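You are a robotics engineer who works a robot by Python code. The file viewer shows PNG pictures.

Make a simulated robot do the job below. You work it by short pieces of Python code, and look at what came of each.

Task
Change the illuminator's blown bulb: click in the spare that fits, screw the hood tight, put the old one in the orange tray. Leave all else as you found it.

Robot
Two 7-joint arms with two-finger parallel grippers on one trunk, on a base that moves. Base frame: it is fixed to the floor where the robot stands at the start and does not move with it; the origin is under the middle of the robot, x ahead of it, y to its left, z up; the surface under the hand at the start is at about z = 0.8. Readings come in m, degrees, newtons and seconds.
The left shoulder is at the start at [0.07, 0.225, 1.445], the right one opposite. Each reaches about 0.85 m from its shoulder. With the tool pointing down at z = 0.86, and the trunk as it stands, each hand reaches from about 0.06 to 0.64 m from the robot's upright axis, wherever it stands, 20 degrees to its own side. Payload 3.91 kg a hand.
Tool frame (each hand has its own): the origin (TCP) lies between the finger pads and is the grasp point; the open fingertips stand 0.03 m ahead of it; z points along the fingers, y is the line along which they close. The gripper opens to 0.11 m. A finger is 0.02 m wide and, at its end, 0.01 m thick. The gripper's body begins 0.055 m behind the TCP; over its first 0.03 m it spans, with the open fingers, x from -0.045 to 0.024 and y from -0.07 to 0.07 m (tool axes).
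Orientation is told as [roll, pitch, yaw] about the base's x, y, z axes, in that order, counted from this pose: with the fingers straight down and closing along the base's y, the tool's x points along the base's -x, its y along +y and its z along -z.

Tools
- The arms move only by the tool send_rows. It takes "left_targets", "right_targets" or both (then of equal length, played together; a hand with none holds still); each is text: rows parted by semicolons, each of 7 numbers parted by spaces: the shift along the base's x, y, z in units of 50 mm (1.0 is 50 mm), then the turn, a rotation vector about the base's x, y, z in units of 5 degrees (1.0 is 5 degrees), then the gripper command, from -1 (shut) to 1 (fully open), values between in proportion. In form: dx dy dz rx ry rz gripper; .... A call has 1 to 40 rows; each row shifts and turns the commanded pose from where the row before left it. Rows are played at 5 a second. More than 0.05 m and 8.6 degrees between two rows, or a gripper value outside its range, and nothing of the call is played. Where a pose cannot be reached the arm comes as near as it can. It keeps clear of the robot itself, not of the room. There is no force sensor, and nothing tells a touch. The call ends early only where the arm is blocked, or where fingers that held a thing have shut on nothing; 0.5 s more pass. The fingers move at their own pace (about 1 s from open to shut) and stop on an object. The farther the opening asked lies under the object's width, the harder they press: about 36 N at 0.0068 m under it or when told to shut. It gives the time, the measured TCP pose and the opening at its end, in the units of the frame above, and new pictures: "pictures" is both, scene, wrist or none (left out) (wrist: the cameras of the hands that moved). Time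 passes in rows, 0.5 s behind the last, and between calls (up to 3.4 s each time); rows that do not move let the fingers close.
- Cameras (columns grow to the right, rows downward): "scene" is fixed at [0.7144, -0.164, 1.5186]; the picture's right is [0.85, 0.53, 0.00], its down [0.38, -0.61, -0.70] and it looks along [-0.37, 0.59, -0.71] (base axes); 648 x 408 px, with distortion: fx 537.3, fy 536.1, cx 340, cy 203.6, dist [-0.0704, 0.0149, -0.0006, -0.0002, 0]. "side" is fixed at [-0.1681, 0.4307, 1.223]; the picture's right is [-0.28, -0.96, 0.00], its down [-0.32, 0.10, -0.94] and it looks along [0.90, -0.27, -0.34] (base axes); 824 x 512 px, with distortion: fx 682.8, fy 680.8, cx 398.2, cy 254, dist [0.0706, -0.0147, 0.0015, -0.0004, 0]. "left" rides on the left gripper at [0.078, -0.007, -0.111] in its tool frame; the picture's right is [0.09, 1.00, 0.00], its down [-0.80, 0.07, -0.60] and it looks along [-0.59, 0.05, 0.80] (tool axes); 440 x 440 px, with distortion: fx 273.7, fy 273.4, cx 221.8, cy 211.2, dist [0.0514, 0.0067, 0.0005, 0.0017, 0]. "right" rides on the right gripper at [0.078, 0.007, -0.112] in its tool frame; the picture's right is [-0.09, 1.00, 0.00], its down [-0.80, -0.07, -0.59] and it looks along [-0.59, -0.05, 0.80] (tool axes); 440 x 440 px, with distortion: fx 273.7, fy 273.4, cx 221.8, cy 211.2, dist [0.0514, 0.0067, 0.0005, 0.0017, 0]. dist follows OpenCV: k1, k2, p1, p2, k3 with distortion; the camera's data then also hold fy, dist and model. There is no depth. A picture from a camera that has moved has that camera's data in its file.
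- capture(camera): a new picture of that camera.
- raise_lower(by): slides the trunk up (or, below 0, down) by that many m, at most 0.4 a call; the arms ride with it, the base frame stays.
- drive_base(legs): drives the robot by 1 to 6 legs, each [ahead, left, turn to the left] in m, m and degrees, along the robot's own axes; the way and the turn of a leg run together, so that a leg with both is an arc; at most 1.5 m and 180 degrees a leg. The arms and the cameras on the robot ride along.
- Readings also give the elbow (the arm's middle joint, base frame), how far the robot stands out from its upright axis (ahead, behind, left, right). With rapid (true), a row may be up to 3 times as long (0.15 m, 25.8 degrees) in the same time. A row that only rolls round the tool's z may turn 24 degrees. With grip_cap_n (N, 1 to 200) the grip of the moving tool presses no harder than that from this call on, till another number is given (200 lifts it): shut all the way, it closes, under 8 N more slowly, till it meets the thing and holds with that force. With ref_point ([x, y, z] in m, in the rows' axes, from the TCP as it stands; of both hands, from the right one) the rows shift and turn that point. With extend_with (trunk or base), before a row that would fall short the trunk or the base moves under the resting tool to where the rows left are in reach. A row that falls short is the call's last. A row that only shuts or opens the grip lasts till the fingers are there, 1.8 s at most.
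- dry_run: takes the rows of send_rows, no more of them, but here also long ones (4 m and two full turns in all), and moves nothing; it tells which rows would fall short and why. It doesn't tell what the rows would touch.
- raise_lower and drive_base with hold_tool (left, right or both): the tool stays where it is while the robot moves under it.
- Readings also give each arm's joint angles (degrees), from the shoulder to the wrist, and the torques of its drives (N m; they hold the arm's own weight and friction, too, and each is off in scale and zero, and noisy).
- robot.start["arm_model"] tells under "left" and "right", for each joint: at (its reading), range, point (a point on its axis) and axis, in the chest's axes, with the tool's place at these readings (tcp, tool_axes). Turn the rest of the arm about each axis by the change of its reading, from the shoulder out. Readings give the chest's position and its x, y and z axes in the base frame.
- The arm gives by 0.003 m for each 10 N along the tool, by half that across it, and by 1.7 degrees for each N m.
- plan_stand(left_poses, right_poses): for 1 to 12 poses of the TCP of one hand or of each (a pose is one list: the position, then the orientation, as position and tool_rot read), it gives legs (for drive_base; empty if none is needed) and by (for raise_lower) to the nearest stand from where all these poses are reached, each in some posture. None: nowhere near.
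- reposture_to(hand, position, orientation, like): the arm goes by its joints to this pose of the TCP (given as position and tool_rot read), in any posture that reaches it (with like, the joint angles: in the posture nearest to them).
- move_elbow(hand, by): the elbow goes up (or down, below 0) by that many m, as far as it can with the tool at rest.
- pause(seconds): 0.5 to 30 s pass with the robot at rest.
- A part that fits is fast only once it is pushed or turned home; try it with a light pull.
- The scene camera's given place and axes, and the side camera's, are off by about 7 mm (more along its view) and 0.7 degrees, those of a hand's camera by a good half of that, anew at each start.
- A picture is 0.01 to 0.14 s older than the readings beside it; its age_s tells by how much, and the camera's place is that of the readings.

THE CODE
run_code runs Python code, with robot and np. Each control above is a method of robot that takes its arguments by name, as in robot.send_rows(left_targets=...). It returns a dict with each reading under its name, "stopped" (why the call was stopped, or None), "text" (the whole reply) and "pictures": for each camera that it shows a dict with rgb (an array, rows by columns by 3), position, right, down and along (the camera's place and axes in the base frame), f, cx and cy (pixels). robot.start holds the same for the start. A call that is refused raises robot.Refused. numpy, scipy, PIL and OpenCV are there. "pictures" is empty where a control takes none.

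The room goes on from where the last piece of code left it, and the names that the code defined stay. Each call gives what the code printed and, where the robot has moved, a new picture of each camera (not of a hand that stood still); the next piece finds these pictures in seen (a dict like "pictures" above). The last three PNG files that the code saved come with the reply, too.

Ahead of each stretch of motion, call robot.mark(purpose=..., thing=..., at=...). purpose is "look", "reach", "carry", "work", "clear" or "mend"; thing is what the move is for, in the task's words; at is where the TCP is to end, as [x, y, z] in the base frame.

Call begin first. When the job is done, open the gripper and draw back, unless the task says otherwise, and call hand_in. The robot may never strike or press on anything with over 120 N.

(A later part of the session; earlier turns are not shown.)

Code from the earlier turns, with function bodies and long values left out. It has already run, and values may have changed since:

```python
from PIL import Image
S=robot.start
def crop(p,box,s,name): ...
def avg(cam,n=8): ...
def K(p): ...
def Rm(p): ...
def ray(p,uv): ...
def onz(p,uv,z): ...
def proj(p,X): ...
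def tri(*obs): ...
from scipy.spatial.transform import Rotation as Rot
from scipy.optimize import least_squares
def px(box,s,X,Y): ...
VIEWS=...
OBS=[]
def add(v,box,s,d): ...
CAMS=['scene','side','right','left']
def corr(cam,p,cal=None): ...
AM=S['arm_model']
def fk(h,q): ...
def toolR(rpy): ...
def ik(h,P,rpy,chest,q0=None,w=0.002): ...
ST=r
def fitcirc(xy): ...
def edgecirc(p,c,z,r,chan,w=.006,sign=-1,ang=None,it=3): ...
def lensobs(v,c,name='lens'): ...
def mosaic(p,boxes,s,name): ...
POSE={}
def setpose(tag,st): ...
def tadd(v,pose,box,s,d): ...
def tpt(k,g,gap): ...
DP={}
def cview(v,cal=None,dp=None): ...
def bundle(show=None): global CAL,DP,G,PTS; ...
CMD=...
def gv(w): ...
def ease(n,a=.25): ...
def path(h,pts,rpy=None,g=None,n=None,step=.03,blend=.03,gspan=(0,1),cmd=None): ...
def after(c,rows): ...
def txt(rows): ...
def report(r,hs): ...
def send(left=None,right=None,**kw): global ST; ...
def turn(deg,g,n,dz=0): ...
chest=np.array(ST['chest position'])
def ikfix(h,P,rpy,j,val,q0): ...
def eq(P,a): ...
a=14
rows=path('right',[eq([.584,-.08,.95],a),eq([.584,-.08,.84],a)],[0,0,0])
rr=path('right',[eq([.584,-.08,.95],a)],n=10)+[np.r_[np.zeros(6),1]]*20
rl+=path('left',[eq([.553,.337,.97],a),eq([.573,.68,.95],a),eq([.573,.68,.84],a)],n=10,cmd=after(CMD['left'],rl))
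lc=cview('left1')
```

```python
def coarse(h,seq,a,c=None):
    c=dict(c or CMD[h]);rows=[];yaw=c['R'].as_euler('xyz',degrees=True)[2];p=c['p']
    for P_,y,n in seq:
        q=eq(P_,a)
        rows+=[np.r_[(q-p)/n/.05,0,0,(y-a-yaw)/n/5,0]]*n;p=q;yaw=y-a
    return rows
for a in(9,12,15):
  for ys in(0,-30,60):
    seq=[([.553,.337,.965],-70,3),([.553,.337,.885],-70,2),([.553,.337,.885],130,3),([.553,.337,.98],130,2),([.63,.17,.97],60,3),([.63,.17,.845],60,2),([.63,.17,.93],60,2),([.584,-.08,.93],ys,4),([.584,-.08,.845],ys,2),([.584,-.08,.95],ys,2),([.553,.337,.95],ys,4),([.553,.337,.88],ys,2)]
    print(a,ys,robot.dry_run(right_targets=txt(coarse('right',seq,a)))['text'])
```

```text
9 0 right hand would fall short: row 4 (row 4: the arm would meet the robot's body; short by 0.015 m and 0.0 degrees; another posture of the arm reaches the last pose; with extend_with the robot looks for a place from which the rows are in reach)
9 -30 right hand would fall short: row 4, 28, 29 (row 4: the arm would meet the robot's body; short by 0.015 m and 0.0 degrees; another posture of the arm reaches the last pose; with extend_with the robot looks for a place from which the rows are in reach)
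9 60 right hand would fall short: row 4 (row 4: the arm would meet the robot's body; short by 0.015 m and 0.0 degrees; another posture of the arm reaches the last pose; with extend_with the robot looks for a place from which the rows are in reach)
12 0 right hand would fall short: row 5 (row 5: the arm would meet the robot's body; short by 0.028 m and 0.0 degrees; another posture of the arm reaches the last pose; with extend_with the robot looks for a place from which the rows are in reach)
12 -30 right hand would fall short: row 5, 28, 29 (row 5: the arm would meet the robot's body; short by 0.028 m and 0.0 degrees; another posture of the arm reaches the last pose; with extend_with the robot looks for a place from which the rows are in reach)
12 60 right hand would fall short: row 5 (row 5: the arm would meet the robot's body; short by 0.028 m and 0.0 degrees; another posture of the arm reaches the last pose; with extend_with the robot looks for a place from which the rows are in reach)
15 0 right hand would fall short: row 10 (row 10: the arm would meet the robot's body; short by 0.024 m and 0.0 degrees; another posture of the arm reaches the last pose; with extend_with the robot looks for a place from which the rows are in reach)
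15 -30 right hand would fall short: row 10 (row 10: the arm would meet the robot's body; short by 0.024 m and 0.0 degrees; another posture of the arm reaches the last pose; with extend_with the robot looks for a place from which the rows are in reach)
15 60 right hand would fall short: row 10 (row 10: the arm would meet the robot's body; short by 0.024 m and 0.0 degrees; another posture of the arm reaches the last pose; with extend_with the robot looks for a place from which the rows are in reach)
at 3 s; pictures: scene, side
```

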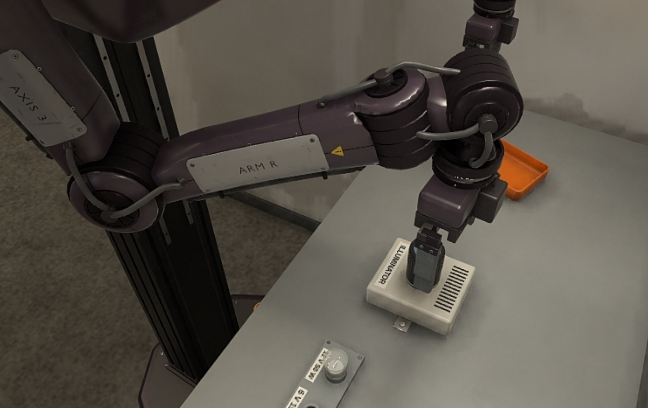

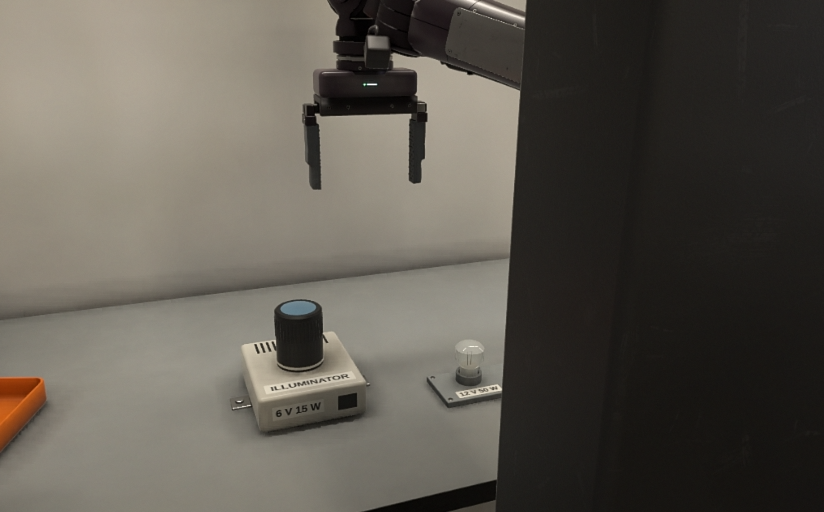

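```python
robot.mark(purpose='reach',thing='hood',at=[0.594,0.336,1.067])
ST=robot.drive_base(legs=[[0,0,12]]); print(ST['text'])
def sync(hs=('left','right')):
    for h in hs: CMD[h].update(p=np.array(ST[h+'_position']),R=Rot.from_euler('xyz',ST[h+'_tool_rot'],degrees=True))
sync()
def fkw(h,q):
    C=np.array(ST['chest axes']).T;c=np.array(ST['chest position']);p,R,pts=fk(h,q);return C@p+c,C@R,pts@C.T+c
def ikfix(h,P,rpy,j,val,q0):
    rg=np.array(AM[h]['range']);Rt=toolR(rpy);rg=rg.copy();rg[6]=[-400,400]
    def f(q):
        p,R,_=fkw(h,q); return np.r_[p-P,0.3*Rot.from_matrix(R@Rt.T).as_rotvec(),(q[j]-val)*.002]
    s=least_squares(f,q0,bounds=(rg[:,0],rg[:,1]),x_scale=50); return s.x,np.linalg.norm(s.fun),fkw(h,s.x)[2][3]
for Pp in([.553,.337,.885],[.553,.337,.99],[.584,-.08,.845],[.584,-.08,.95],[.6,.17,.97]):
    q=np.array([24,-10,-52,54,-44,-72,94.])
    for v in(-55,-70,-85,-100):
        q,e,el=ikfix('right',np.array(Pp),[0,0,0],2,v,q); print(Pp,q.round(),round(e,4),el.round(3))
```

```text
t: 4.2
left_position: [0.3702, 0.745, 1.0197]
left_tool_rot: [-0.1, 0.1, 12.0]
left_finger_gap: 0.1102
left_joint angles: [-37.4, 78.5, 13.5, 106.0, -68.7, -15.4, 98.0]
left_joint torques: [6.14, 11.73, 7.18, 2.45, -0.09, 0.13, 0.03]
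left_elbow: [0.1025, 0.7545, 1.388]
right_position: [0.5912, 0.3371, 1.0676]
right_tool_rot: [0.0, 0.2, 12.1]
right_finger_gap: 0.11
right_joint angles: [11.7, -7.3, -31.4, 95.5, -0.1, -109.2, 32.2]
right_joint torques: [8.69, -6.09, 0.71, 8.77, -0.03, 0.08, -0.1]
right_elbow: [0.3403, 0.0902, 1.1605]
trunk travel left (down, up): [-0.94, 0.0]
robot x, y, heading: [0.157, 0.2292, 12.1]
stands out: [0.494, 0.265, 0.589, 0.282]
chest position: [0.163, 0.2373, 1.4447]
chest axes: [[0.9777, 0.2098, -0.0023], [-0.2098, 0.9777, -0.0028], [0.0016, 0.0032, 1.0]]
[0.553, 0.337, 0.885] [ 29.   4. -55.  61. -64. -61. 124.] 0.0 [0.431 0.058 1.189]
[0.553, 0.337, 0.885] [ 39.   5. -70.  60. -67. -48. 137.] 0.0 [0.466 0.059 1.215]
[0.553, 0.337, 0.885] [ 47.   5. -85.  61. -66. -36. 147.] 0.0 [0.494 0.066 1.242]
[0.553, 0.337, 0.885] [  56.    4. -100.   62.  -62.  -24.  157.] 0.0 [0.517 0.079 1.273]
[0.553, 0.337, 0.99] [ 40.   9. -62.  75. -84. -51. 151.] 0.032 [0.477 0.043 1.222]
[0.553, 0.337, 0.99] [ 50.  10. -75.  77. -84. -39. 161.] 0.0155 [0.51  0.045 1.258]
[0.553, 0.337, 0.99] [ 58.   9. -85.  78. -82. -30. 167.] 0.0 [0.531 0.053 1.289]
[0.553, 0.337, 0.99] [  69.    8. -100.   81.  -74.  -18.  174.] 0.0 [0.553 0.062 1.334]
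[0.584, -0.08, 0.845] [ 17.  58. -55.  77. -49. -22. 101.] 0.0 [ 0.387 -0.2    1.283]
[0.584, -0.08, 0.845] [ 26.  60. -70.  78. -46. -18. 107.] 0.0 [ 0.406 -0.201  1.301]
[0.584, -0.08, 0.845] [ 37.  61. -85.  78. -43. -14. 112.] 0.0 [ 0.424 -0.199  1.316]
[0.584, -0.08, 0.845] [  47.   61. -100.   79.  -39.  -11.  117.] 0.0 [ 0.442 -0.195  1.331]
[0.584, -0.08, 0.95] [ 22.  72. -55.  97. -60. -20. 115.] 0.0 [ 0.384 -0.236  1.351]
[0.584, -0.08, 0.95] [ 34.  74. -70.  98. -57. -17. 118.] 0.0 [ 0.396 -0.236  1.366]
[0.584, -0.08, 0.95] [ 47.  75. -85.  98. -54. -15. 120.] 0.0 [ 0.406 -0.234  1.379]
[0.584, -0.08, 0.95] [  59.   74. -100.   99.  -51.  -13.  122.] 0.0 [ 0.417 -0.232  1.391]
[0.6, 0.17, 0.97] [ 36.  34. -57.  90. -84. -42. 142.] 0.0068 [ 0.465 -0.091  1.244]
[0.6, 0.17, 0.97] [ 46.  37. -70.  91. -80. -34. 147.] 0.0 [ 0.491 -0.094  1.274]
[0.6, 0.17, 0.97] [ 56.  38. -85.  92. -74. -27. 151.] 0.0 [ 0.514 -0.094  1.308]
[0.6, 0.17, 0.97] [  67.   37. -100.   94.  -67.  -20.  156.] 0.0 [ 0.534 -0.087  1.344]
at 4 s; pictures: scene, right, left, side
```

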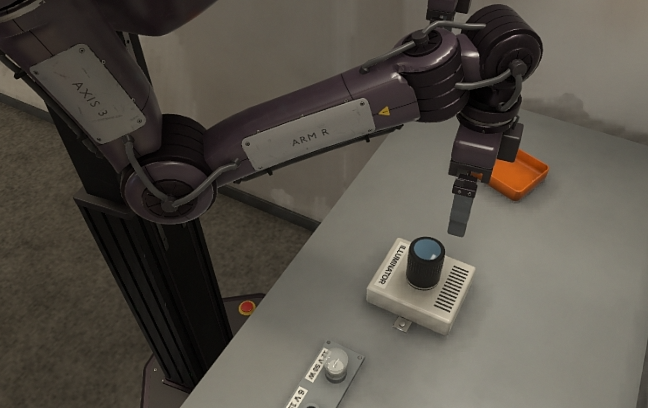

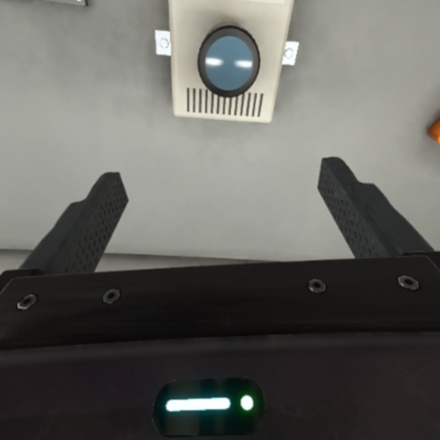

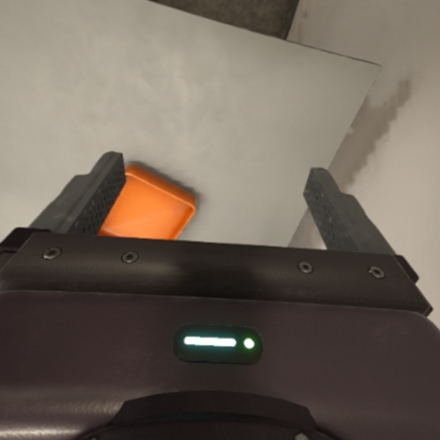

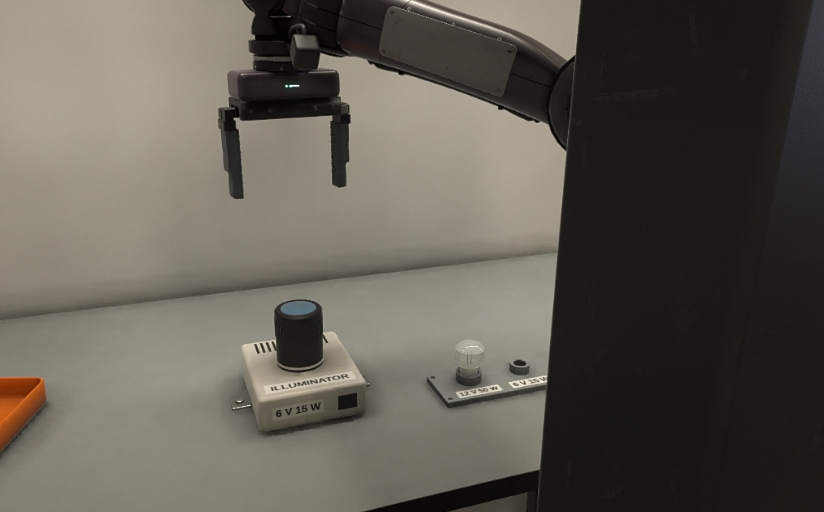

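```python
def grab(tag,cams,n=3):
    setpose(tag,ST)
    for c in cams: VIEWS[c+tag]=(c,avg(c,n))
grab('2',CAMS)
def lensobs(v,c,name='lens'):
    p=cview(v); im=p['rgb'].astype(float); ch=im[...,2]-0.6*im[...,0]
    C,r,e=edgecirc(p,c,c[2],.0202,ch,w=.004); print(v,C.round(4),round(r,4),round(e,5))
    OBS[:]=[o for o in OBS if not(o[0]==v and o[1]==name)]; OBS.append((v,name,tuple(proj(p,C)[0])))
lensobs('right2',PTS['lens'])
qt,e,el=ikfix('right',np.array([.553,.337,.99]),[0,0,20],2,-100,np.array([69,8,-100,81,-74,-18,154.]))
q0=np.array(ST['right_joint angles'])
for t in np.linspace(0,1,11):
    p,R,_=fkw('right',q0+(qt-q0)*t);print(p.round(3),R[:,2].round(2))
print(qt.round(1))
crop(VIEWS['right2'][1],(145,0,315,135),7,'a.png')
mosaic(VIEWS['side2'][1],[(210,60,360,210)],7,'b.png')
mosaic(VIEWS['scene2'][1],[(430,130,530,250)],8,'c.png')
```

```text
right2 [0.5533 0.3366 0.9051] 0.0202 7e-05
[0.589 0.333 1.068] [ 0.  0. -1.]
[0.613 0.381 1.091] [ 0.23  0.07 -0.97]
[0.622 0.429 1.112] [ 0.38  0.17 -0.91]
[0.615 0.472 1.125] [ 0.47  0.3  -0.83]
[0.597 0.505 1.127] [ 0.47  0.41 -0.78]
[0.574 0.524 1.115] [ 0.41  0.49 -0.77]
[0.552 0.523 1.091] [ 0.33  0.52 -0.79]
[0.537 0.503 1.059] [ 0.23  0.48 -0.85]
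[0.532 0.463 1.027] [ 0.14  0.37 -0.92]
[0.538 0.406 1.002] [ 0.06  0.2  -0.98]
[0.553 0.337 0.99 ] [ 0.  0. -1.]
[  68.9    8.5 -100.    80.9  -73.6  -18.5  153.6]
at 4 s; pictures: a.png, b.png, c.png
```

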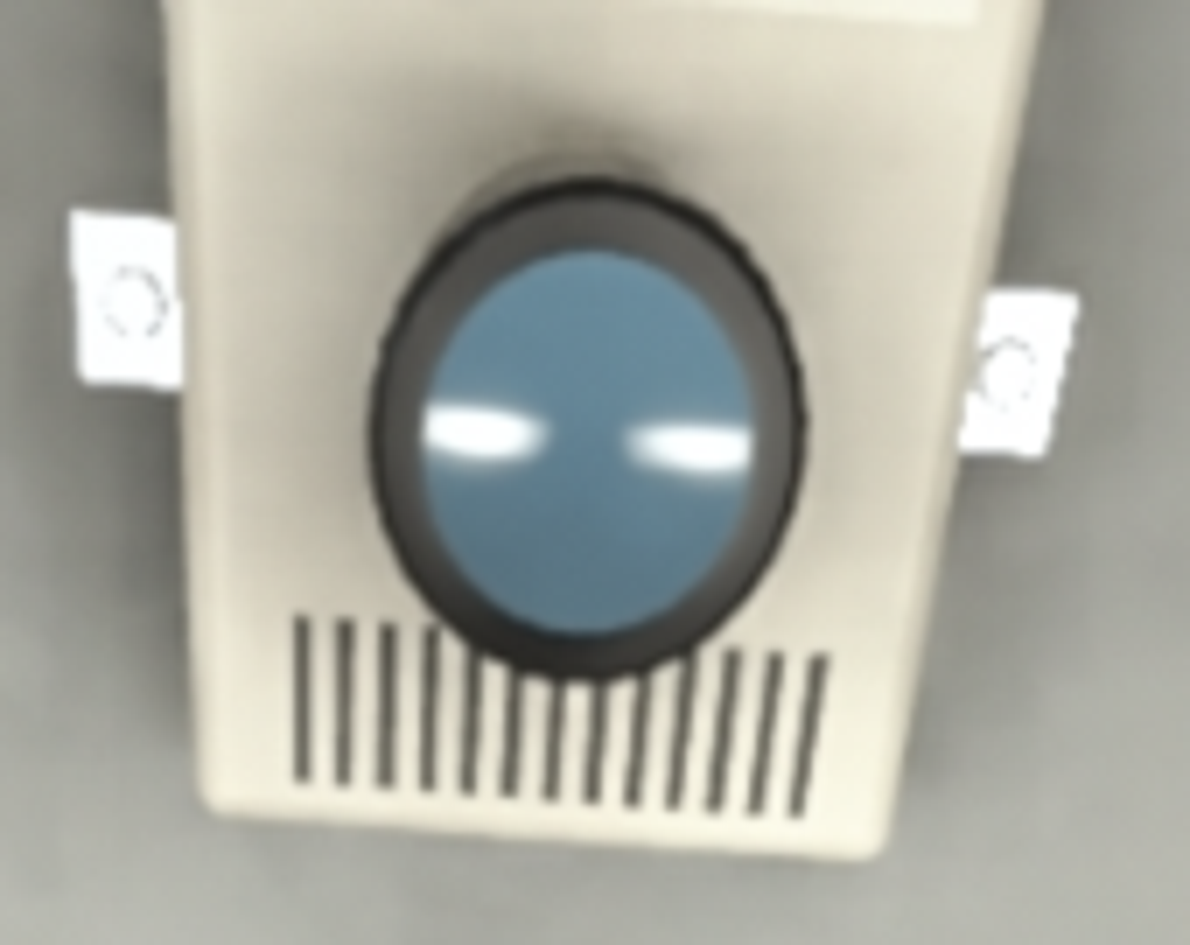

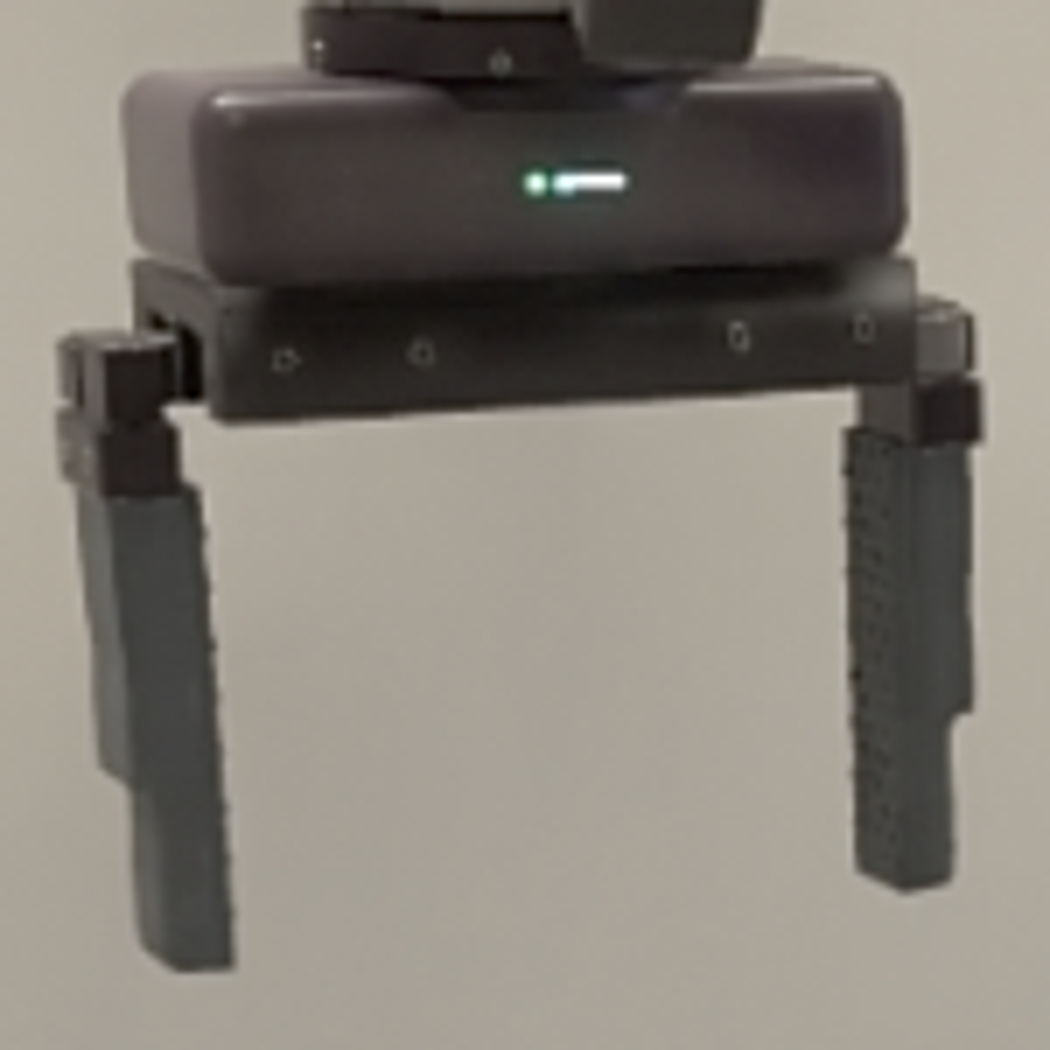

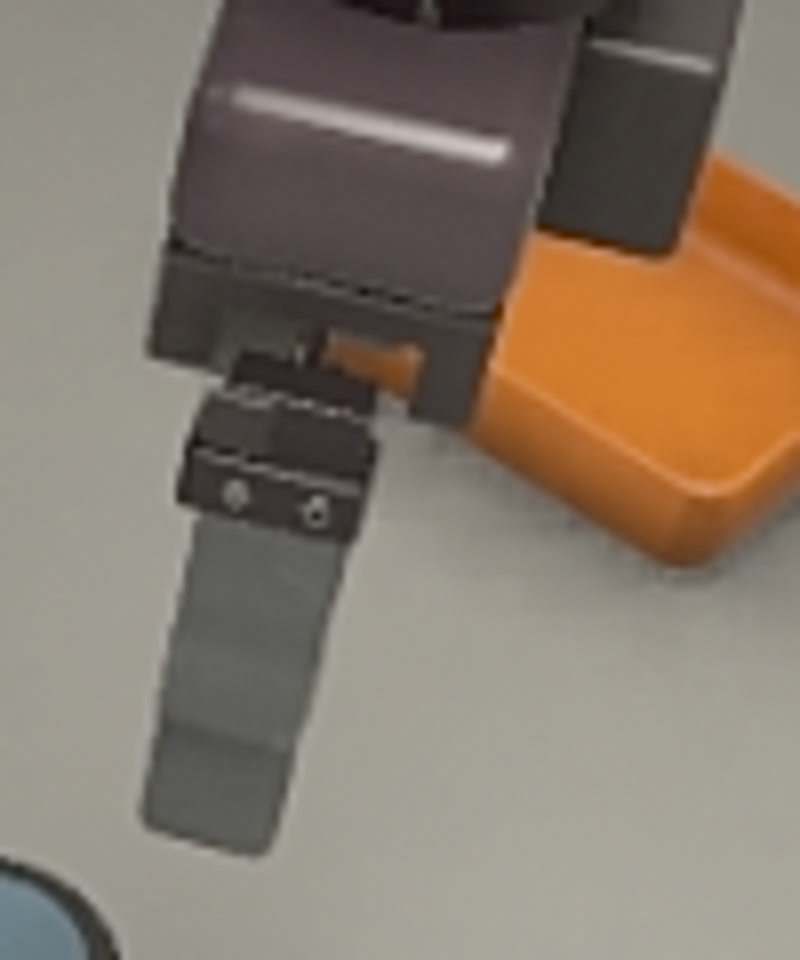

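```python
add('right2',(145,0),7,dict(tabM=(133,303),g1N=(302,615),g1F=(303,783),g13N=(821,654),g13F=(795,818),tabP=(1009,374),lFP=(977,26)))
add('side0',(210,270),6,dict(tabP=(176,787),lFP=(323,696)))
tadd('side2','right2',(210,60),7,{'s2+':(285,360),'s1+':(422,353),'s1-':(738,335),'s2-':(864,328),'led':(535,183),'t++':(235,968),'t--':(857,871)})
bundle(['lens','cap','tabM','tabP','lFM','g1N'])
HX=PTS['lens'][:2].copy()
rows=path('right',[[*HX,.98],[*HX,.889]],[0,0,0],gv(.09),step=.025,blend=.04)
print(len(rows),robot.dry_run(right_targets=txt(rows))['text'])
```

```text
cost 41.20995144906094 304 G [  9.5   1.   30.2  23.6  25.2  46.  -64.2  24.9   6.5 -88.2]
scene [ 3.  -5.7 -9.9] [0.02 0.46 0.29]
side [ 0.1 -0.1 -2.9] [-0.71 -0.04  0.53]
right [-2.3 -2.   3.1] [ 0.34 -0.68  0.52]
left [ 3.3  3.  -8.7] [ 0.06 -0.03 -0.18]
left0 [-0.1  0.1  0. ] [-0.05 -0.   -0.05]
left1 [ 0. -0. -0.] [-0.  0.  0.]
right0 [-0.1  0.3 -0.1] [0.   0.07 0.14]
right1 [ 1.2 -0.   0. ] [-0.01 -0.05 -0.01]
right2 [-0.2 -0.5 -0. ] [ 0.07 -0.   -0.01]
cap [ 0.5837 -0.0804  0.8185] [1.6 1.1 1.6]
g1N [0.5925 0.2978 0.8403] [0.8 0.5 1.6]
lFM [0.5142 0.2845 0.8403] [1.  0.5 1.2]
lens [0.5533 0.3371 0.9089] [0.6 0.4 1.1]
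tabM [0.5587 0.2649 0.802 ] [0.9 0.5 1.4]
tabP [0.549  0.4097 0.8015] [1.  0.5 1.3]
10 every row is in reach
at 4 s; pictures: scene, side
```

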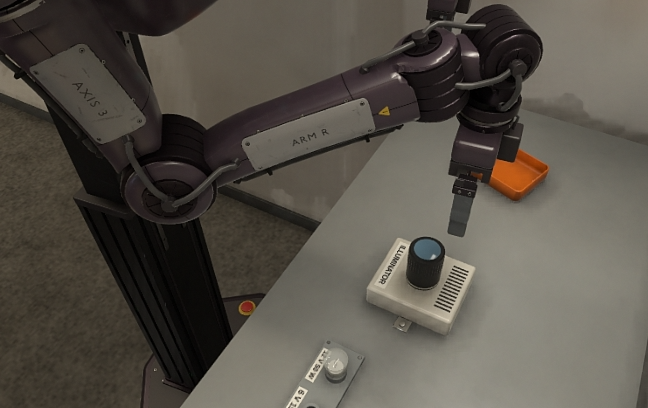

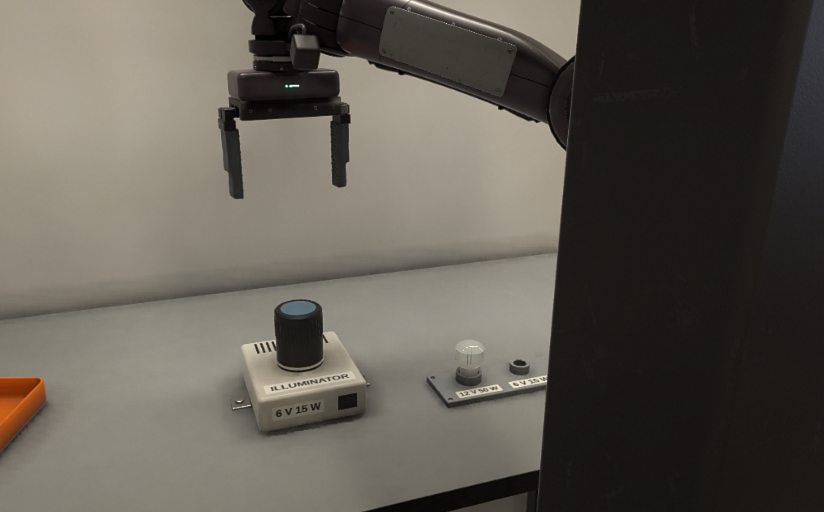

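```python
robot.mark(purpose='reach',thing='hood',at=[*HX,.892])
r=send(right=path('right',[[*HX,.98],[*HX,.892]],[0,0,0],gv(.09),step=.022,blend=.04))
print(r['right_elbow'])
```

```text
t 6.8 stopped None chest [0.162, 0.2356, 1.4454]
right pos [0.554, 0.3357, 0.8914] rot [-0.4, -0.1, 0.1] gap 0.0912 | meas-cmd mm [ 0.7 -1.4 -0.6] cmdrot [-0.  0.  0.]
   q [5.5, -4.9, -36.1, 75.1, 6.2, -82.4, 42.3] tau [6.92, -5.91, 0.5, 9.04, -0.05, -0.09, -0.09]
[0.3128, 0.0712, 1.149]
at 7 s; pictures: scene, right, side
```

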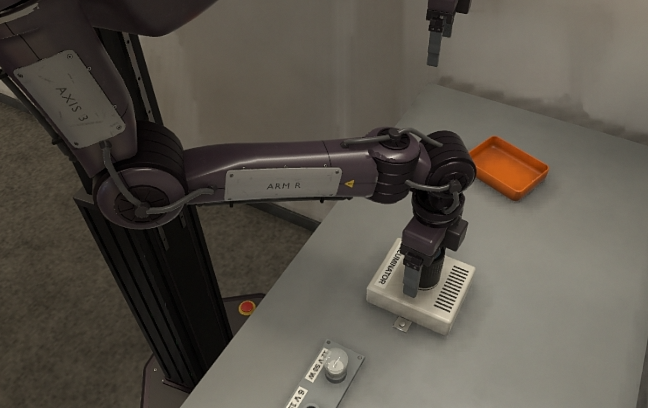

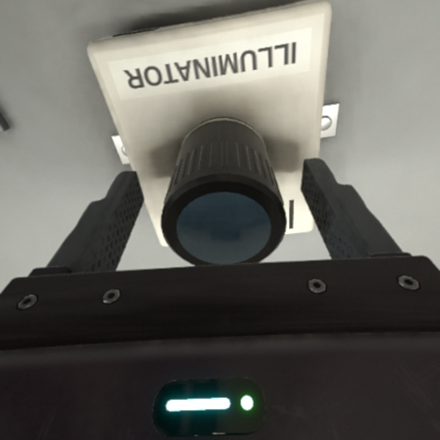

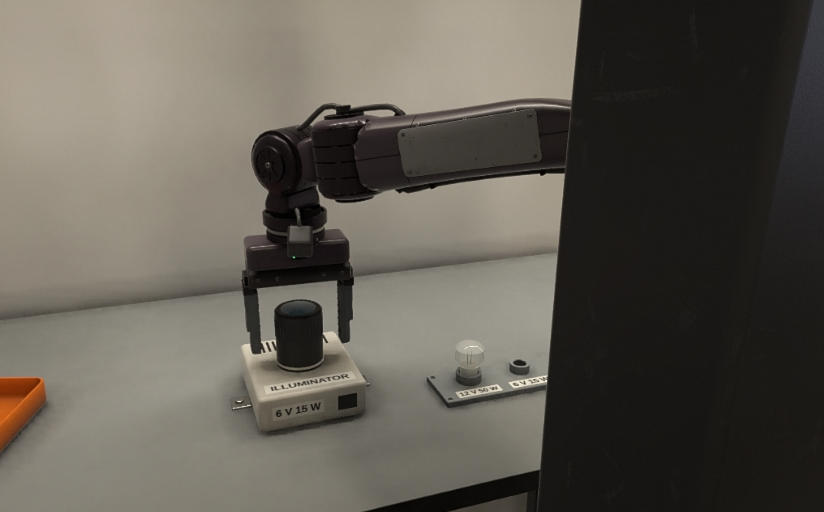

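```python
grab('3',['right','side'])
robot.mark(purpose='reach',thing='hood',at=[*HX,.892])
ST=robot.move_elbow(hand='right',by=0.12); report(ST,['right']); print(ST['right_elbow'],ST['text'][:300])
grab('4',['right','side'])
lensobs('right3',PTS['lens']);lensobs('right4',PTS['lens'])
mosaic(VIEWS['right3'][1],[(90,0,350,270)],4,'a.png')
mosaic(VIEWS['right4'][1],[(90,0,350,270)],4,'b.png')
```

```text
t 9.4 stopped None chest [0.1634, 0.2361, 1.4444]
right pos [0.5536, 0.3355, 0.8919] rot [-0.4, -0.1, 0.1] gap 0.0912 | meas-cmd mm [ 0.3 -1.6 -0.1] cmdrot [-0.  0.  0.]
   q [48.5, 6.7, -86.1, 63.8, -67.3, -35.6, 150.5] tau [12.18, -3.61, 5.79, 5.02, -0.08, 0.11, -0.07]
[0.4974, 0.0609, 1.2445] t: 9.4
left_position: [0.3705, 0.7449, 1.0185]
left_tool_rot: [-0.1, 0.1, 12.0]
left_finger_gap: 0.1102
left_joint angles: [-37.9, 78.2, 14.2, 106.1, -68.8, -15.5, 97.8]
left_joint torques: [5.15, 10.78, 7.31, 2.49, -0.2, 0.07, 0.0]
left_elbow: [0.1009, 0.7505, 1.3889]
right_position: [0.5536, 0.335
right3 [0.5533 0.3359 0.9089] 0.0205 7e-05
right4 [0.5532 0.336  0.9089] 0.0205 4e-05
at 9 s; pictures: scene, side, a.png, b.png
```

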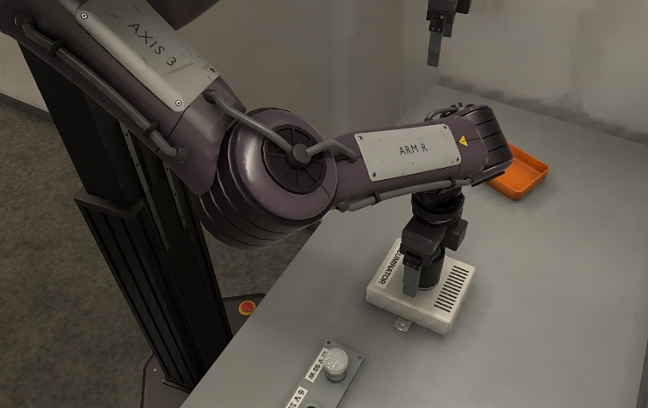

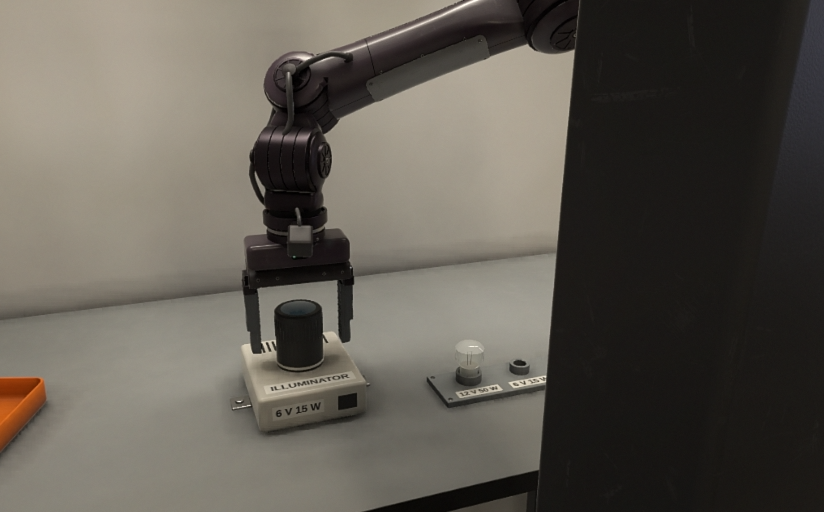

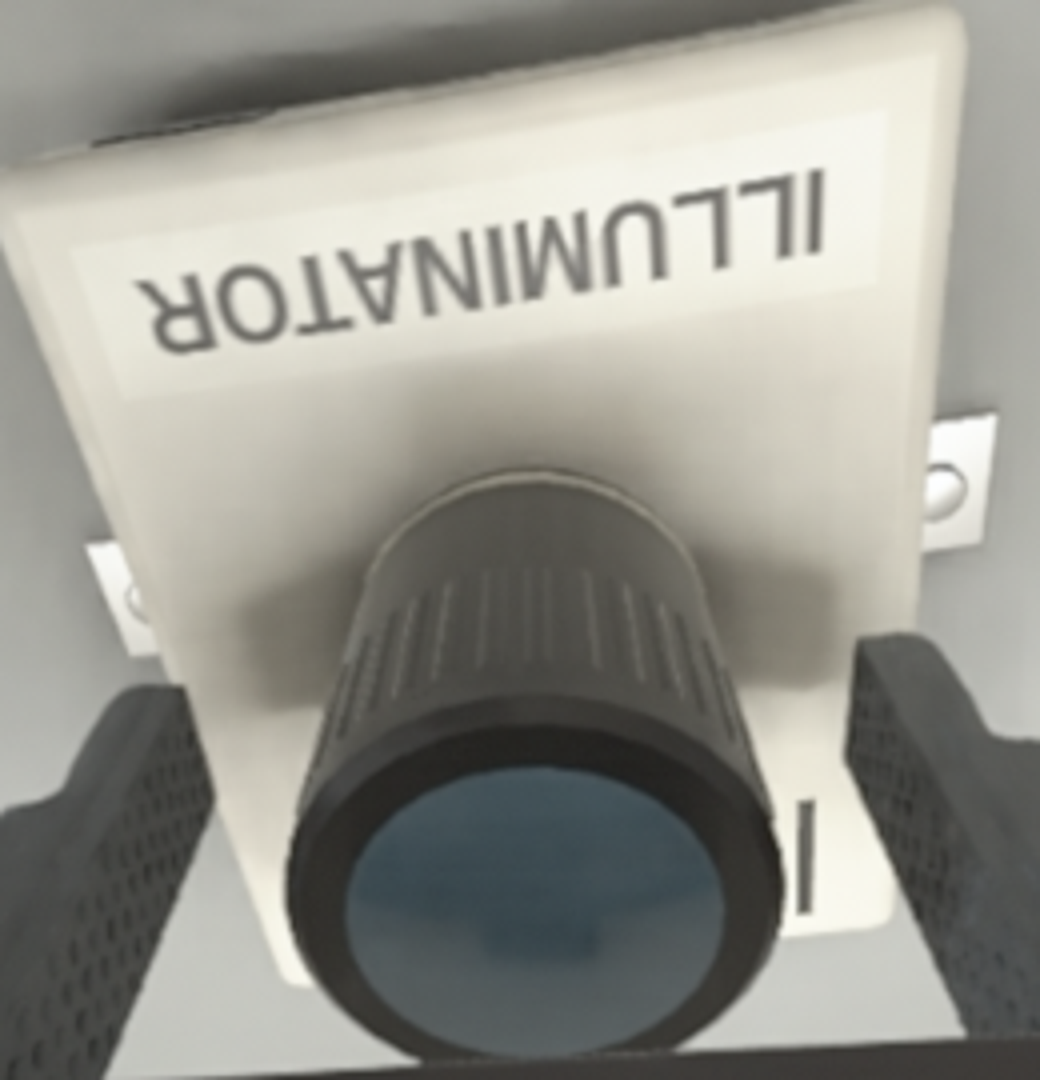

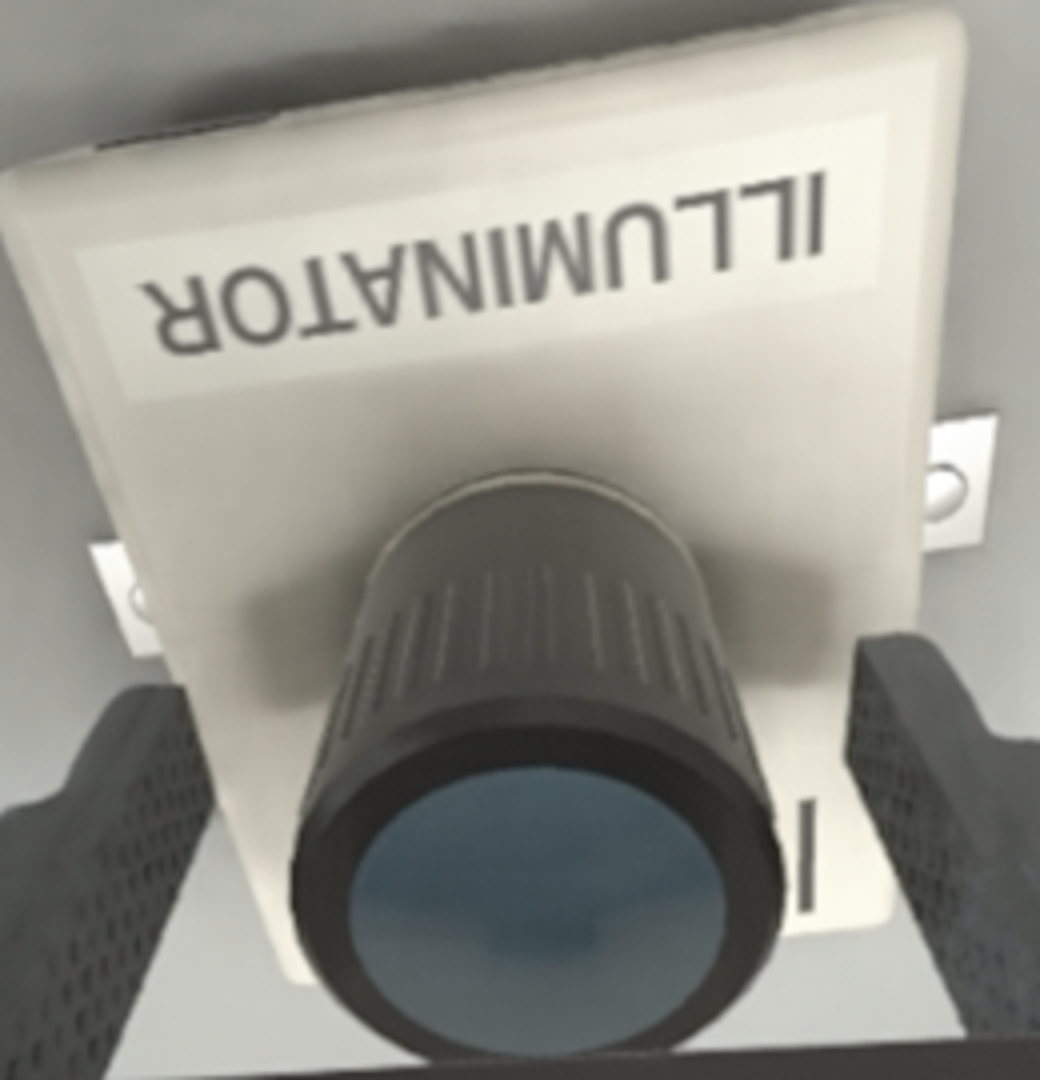

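```python
add('right4',(90,0),4,dict(lNM=(74,249),lFM=(130,402),lNP=(889,112),lFP=(876,285),g13N=(808,799),g13F=(805,913),tabP=(937,492)))
tadd('right4','right4',(90,0),4,{'t+-':(186,686),'t--':(217,799),'t++':(857,639),'t-+':(843,756)})
bundle(['lens','cap','tabM','tabP','lFM','g1N'])
rows=turn(300,-1,20)+[np.r_[0,0,.3,0,0,0,-1]]*6
print(robot.dry_run(right_targets=txt(rows))['text'])
```

```text
cost 89.8827378291951 342 G [  9.5   0.8  30.2  23.5  25.2  45.9 -64.   24.9   6.5 -88. ]
scene [ 4.3 -6.6 -7.9] [0.02 0.62 0.22]
side [-0.6  0.4 -1.7] [-0.76 -0.12  0.54]
right [-2.5 -1.8  3.3] [ 0.1  -0.85  0.57]
left [ 3.3  2.9 -8.3] [ 0.06 -0.01 -0.2 ]
left0 [-0.1 -0.4  0. ] [-0.09  0.01 -0.11]
left1 [-0. -0. -0.] [0. 0. 0.]
right0 [0.  0.3 0. ] [0.01 0.03 0.05]
right1 [ 0.8 -0.3  0.1] [-0.06 -0.04 -0.01]
right2 [-0.5 -1.   0. ] [ 0.05  0.01 -0.01]
right3 [-0.1  0.6 -0.1] [-0. -0. -0.]
right4 [ 0.1  0.6 -0.2] [ 0.03 -0.01 -0.02]
cap [ 0.5812 -0.079   0.8203] [1.4 1.  1.5]
g1N [0.5908 0.2978 0.8411] [0.6 0.5 1.5]
lFM [0.5126 0.2842 0.8416] [0.5 0.5 1.2]
lens [0.5519 0.3367 0.9098] [0.5 0.4 1.1]
tabM [0.557 0.265 0.803] [0.6 0.5 1.4]
tabP [0.5471 0.409  0.8032] [0.7 0.5 1.3]
res right1 right1t++ [-0.72  0.84]
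res right1 right1t-+ [-0.67  1.36]
res right4 right4t+- [ 1.84 -1.79]
res right4 right4t-- [ 2.27 -1.79]
res right4 right4t++ [ 1.94 -1.94]
res right4 right4t-+ [ 1.79 -1.39]
every row is in reach
at 9 s; pictures: scene, side
```

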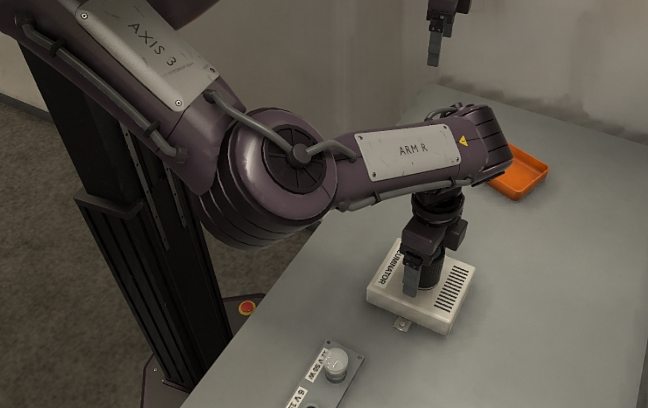

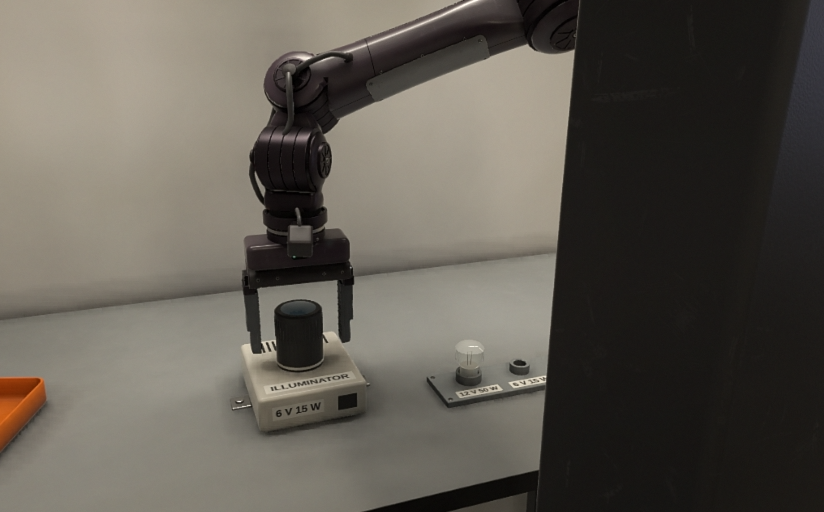

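```python
for v in POSE:
    if v in VIEWS:
        p=VIEWS[v][1];p0,T,g=POSE[v]
        print(v,(T.T@(p['position']-p0)*1e3).round(2),np.degrees(Rot.from_matrix(T.T@Rm(p).T).as_rotvec()).round(2),p['position'])
print(S['pictures']['right']['position'],S['pictures']['left']['position'])
for h in('right','left'):
    p=S['pictures'][h];p0,T,g=POSE[h+'0'];print((T.T@(p['position']-p0)*1e3).round(2),np.degrees(Rot.from_matrix(T.T@Rm(p).T).as_rotvec()).round(2))
for i in range(3):
    r=robot.capture(camera='right');print({k:v for k,v in r.items() if k!='pictures'},r['pictures']['right']['position'])
```

```text
left0 [  78.21   -6.86 -110.65] [-29.42 -26.99  81.96] [0.2354 0.4502 1.1304]
right0 [  77.2     6.81 -111.12] [-27.61 -30.01  91.54] [0.3659 0.0166 1.1785]
left1 [  79.     -7.05 -110.3 ] [-29.36 -27.04  81.95] [0.3955 0.6845 1.129 ]
right1 [  79.29    8.52 -110.61] [-27.55 -29.98  91.54] [0.526  0.2528 1.1772]
left2 [  78.87   -7.19 -111.35] [-29.35 -27.    81.68] [0.2947 0.7218 1.1312]
right2 [  78.74    7.08 -110.03] [-27.6  -30.31  91.4 ] [0.5131 0.3276 1.1779]
right3 [  78.69    7.16 -111.39] [-27.54 -30.01  91.65] [0.4751 0.3435 1.0026]
right4 [  78.79    7.26 -111.39] [-27.55 -30.07  91.66] [0.4746 0.3434 1.0031]
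[0.3659 0.0166 1.1785] [0.2354 0.4502 1.1304]
[  77.2     6.81 -111.12] [-27.61 -30.01  91.54]
[  78.21   -6.86 -110.65] [-29.42 -26.99  81.96]
{'stopped': None, 'text': 'taken', 'taken': ''} [0.4746 0.3434 1.0031]
{'stopped': None, 'text': 'taken', 'taken': ''} [0.4746 0.3434 1.0031]
{'stopped': None, 'text': 'taken', 'taken': ''} [0.4746 0.3434 1.0031]
at 9 s; pictures: none, as the robot has not moved
```

```python
READ=dict(POSE)
MNT={}
for h in('left','right'):
    vs=[v for v in READ if v in VIEWS and v.startswith(h) and v!='right4']
    MNT[h]=(np.array([.0784,.0072*(1 if h=='right' else -1),-.111]),Rot.from_matrix([READ[v][1].T@Rm(VIEWS[v][1]).T for v in vs]).mean().as_matrix())
def fromcam(v):
    h,p=VIEWS[v];T=Rot.from_matrix(Rm(p).T@MNT[h][1].T).as_matrix();POSE[v]=(p['position']-T@MNT[h][0],T,READ[v][2])
for v in READ:
    if v in VIEWS: fromcam(v)
def grab(tag,cams,n=3):
    setpose(tag,ST)
    for h in('left','right'): READ[h+tag]=POSE[h+tag]
    for c in cams:
        VIEWS[c+tag]=(c,avg(c,n))
        if c in MNT: fromcam(c+tag)
bundle(['lens','cap','tabM','tabP','lFM','g1N'])
for v in DP: print(v,'read-cam',((READ[v][0]-POSE[v][0])*1e3).round(1),'fit',(POSE[v][0]+DP[v][:3]).round(4))
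```

```text
cost 42.59684375920153 342 G [  9.5   0.9  30.1  23.5  25.2  45.9 -64.2  24.7   6.5 -88.2]
scene [ 4.1 -7.2 -7.5] [0.   0.63 0.15]
side [-0.9 -0.7 -2.2] [-0.64 -0.1   0.59]
right [-1.  -2.7  2.8] [ 0.11 -0.7   0.54]
left [ 3.5  2.3 -8.4] [ 0.    0.02 -0.25]
left0 [-0.1 -0.1  0.1] [-0.11  0.01 -0.04]
left1 [ 0. -0.  0.] [-0. -0.  0.]
right0 [-0.1  0.4 -0.4] [0.02 0.01 0.08]
right1 [ 0.7 -0.7  0.2] [-0.01 -0.05  0.01]
right2 [-0.3 -0.3  0.2] [-0.06  0.03 -0.  ]
right3 [-0.1  0.2 -0.1] [-0. -0. -0.]
right4 [ 0.1  0.2 -0.1] [ 0.02 -0.02 -0.  ]
cap [ 0.5799 -0.078   0.8203] [1.4 1.1 1.5]
g1N [0.5899 0.2986 0.8407] [0.5 0.4 1.4]
lFM [0.5116 0.285  0.8414] [0.4 0.4 1.1]
lens [0.5511 0.3376 0.9096] [0.4 0.3 1.1]
tabM [0.556  0.2656 0.8025] [0.5 0.4 1.3]
tabP [0.5463 0.4097 0.8028] [0.6 0.4 1.2]
left0 read-cam [-0.2 -0.4  0.3] fit [0.3135 0.4573 1.0194]
left1 read-cam [ 0.6 -0.   0.7] fit [0.4735 0.6913 1.0177]
right0 read-cam [-1.2  0.2 -0.1] fit [0.4442 0.0095 1.0671]
right1 read-cam [ 1.  -1.4  0.5] fit [0.6048 0.2444 1.0661]
right2 read-cam [-0.1  0.4  0.7] fit [0.591  0.3364 1.067 ]
right3 read-cam [ 0.5  0.1 -0.3] fit [0.5535 0.3358 0.8916]
right4 read-cam [ 0.5  0.  -0.3] fit [0.5533 0.3356 0.8921]
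at 9 s; pictures: none, as the robot has not moved
```

```python
HX=PTS['lens'][:2].copy()
CMD['right']['p']=np.array([.5533,.3356,.8921]);CMD['right']['R']=Rot.from_euler('xyz',[-.3,-.1,0],degrees=True)
def hold(g,n=1): return [np.r_[np.zeros(6),g]]*n
robot.mark(purpose='reach',thing='hood',at=[*HX,.892])
r=send(right=path('right',[[*HX,.892]],[0,0,0],gv(.07),n=2)+hold(-1))
grab('5',['right','side'])
crop(VIEWS['side5'][1],(250,270,350,390),8,'a.png')
```

```text
t 10.9 stopped None chest [0.163, 0.2359, 1.4444]
right pos [0.5504, 0.3378, 0.8912] rot [0.1, 0.1, 0.1] gap 0.0533 | meas-cmd mm [-0.7  0.2 -0.8] cmdrot [ 0.  0. -0.]
   q [48.1, 6.6, -85.9, 63.8, -66.9, -35.6, 150.2] tau [13.43, -3.22, 5.85, 4.71, 0.07, -0.25, -0.04]
at 11 s; pictures: scene, right, side, a.png
```

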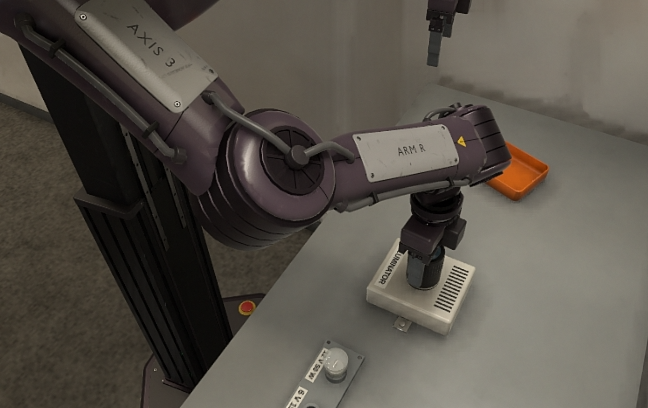

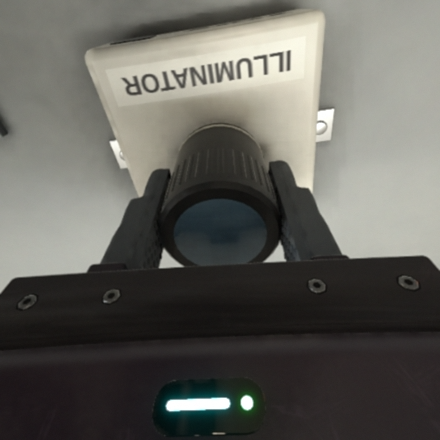

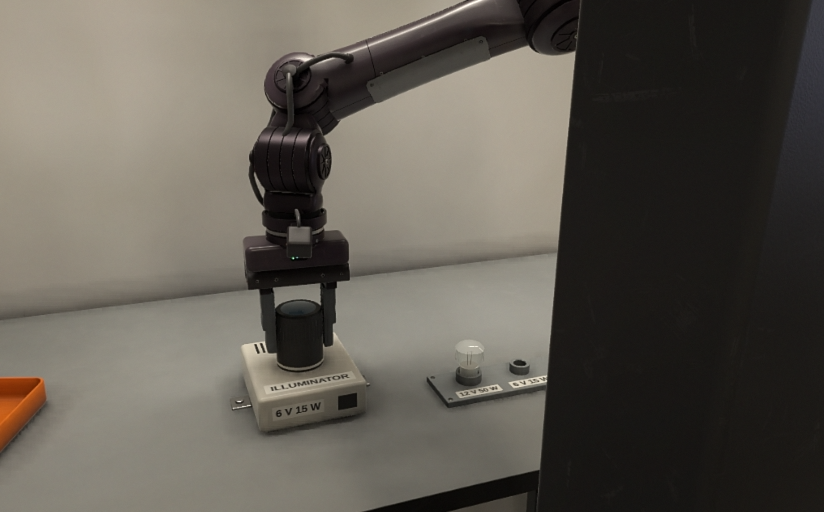

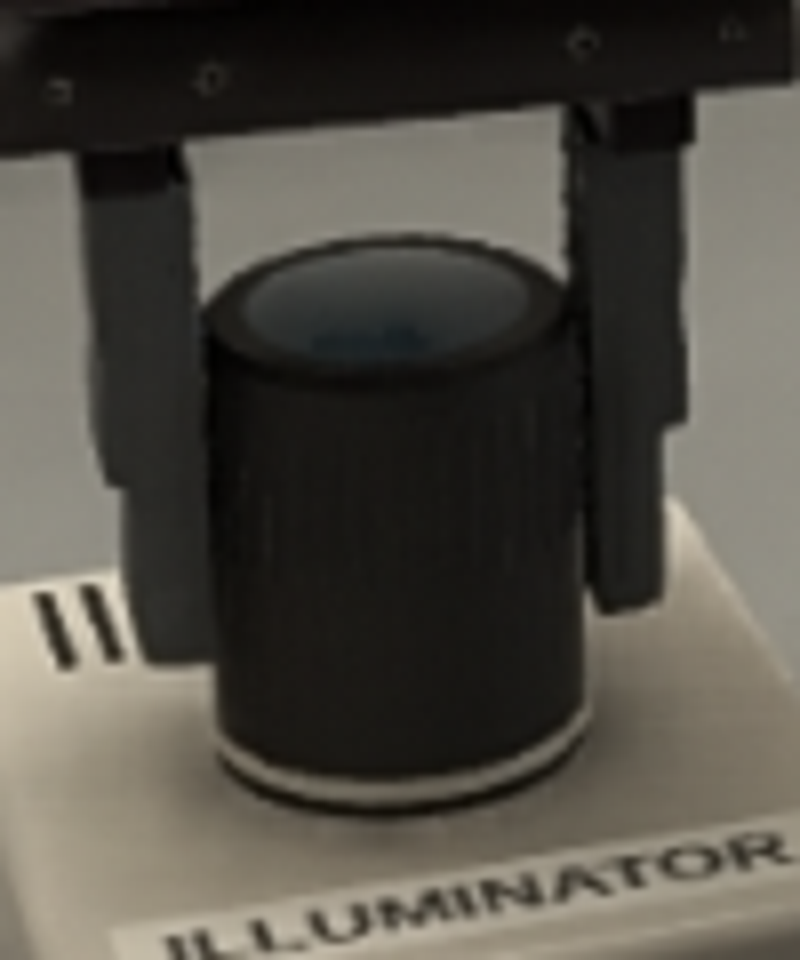

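```python
robot.mark(purpose='work',thing='hood',at=[*HX,.894])
r=send(right=turn(180,-1,12,dz=.0015))
grab('6',['right','side'])
print(POSE['right5'][0],POSE['right6'][0])
def pair(vs,box,s,name,gam=.7):
    ims=[Image.fromarray(np.clip(255*(np.asarray(VIEWS[v][1]['rgb'],float)/255)**gam,0,255).astype(np.uint8)).crop(box) for v in vs]
    ims=[i.resize((i.width*s,i.height*s),Image.BICUBIC) for i in ims]
    o=Image.new('RGB',(sum(i.width for i in ims),ims[0].height));x=0
    for i in ims:o.paste(i,(x,0));x+=i.width
    o.save(name)
pair(['side5','side6'],(255,280,345,390),8,'a.png');pair(['right5','right6'],(145,110,295,275),5,'b.png')
```

```text
t 13.7 stopped None chest [0.1642, 0.2354, 1.4443]
right pos [0.5502, 0.3377, 0.8928] rot [0.2, 0.2, -179.6] gap 0.0533 | meas-cmd mm [-0.9  0.1 -0.7] cmdrot [  0.   0. 180.]
   q [71.1, -1.9, -125.3, 69.1, -51.5, -6.7, -3.4] tau [12.56, -3.04, 6.08, 2.74, 0.21, 0.55, -0.13]
[0.55099984 0.33588819 0.89038937] [0.55097627 0.33719897 0.89211537]
at 14 s; pictures: scene, right, side, a.png, b.png
```

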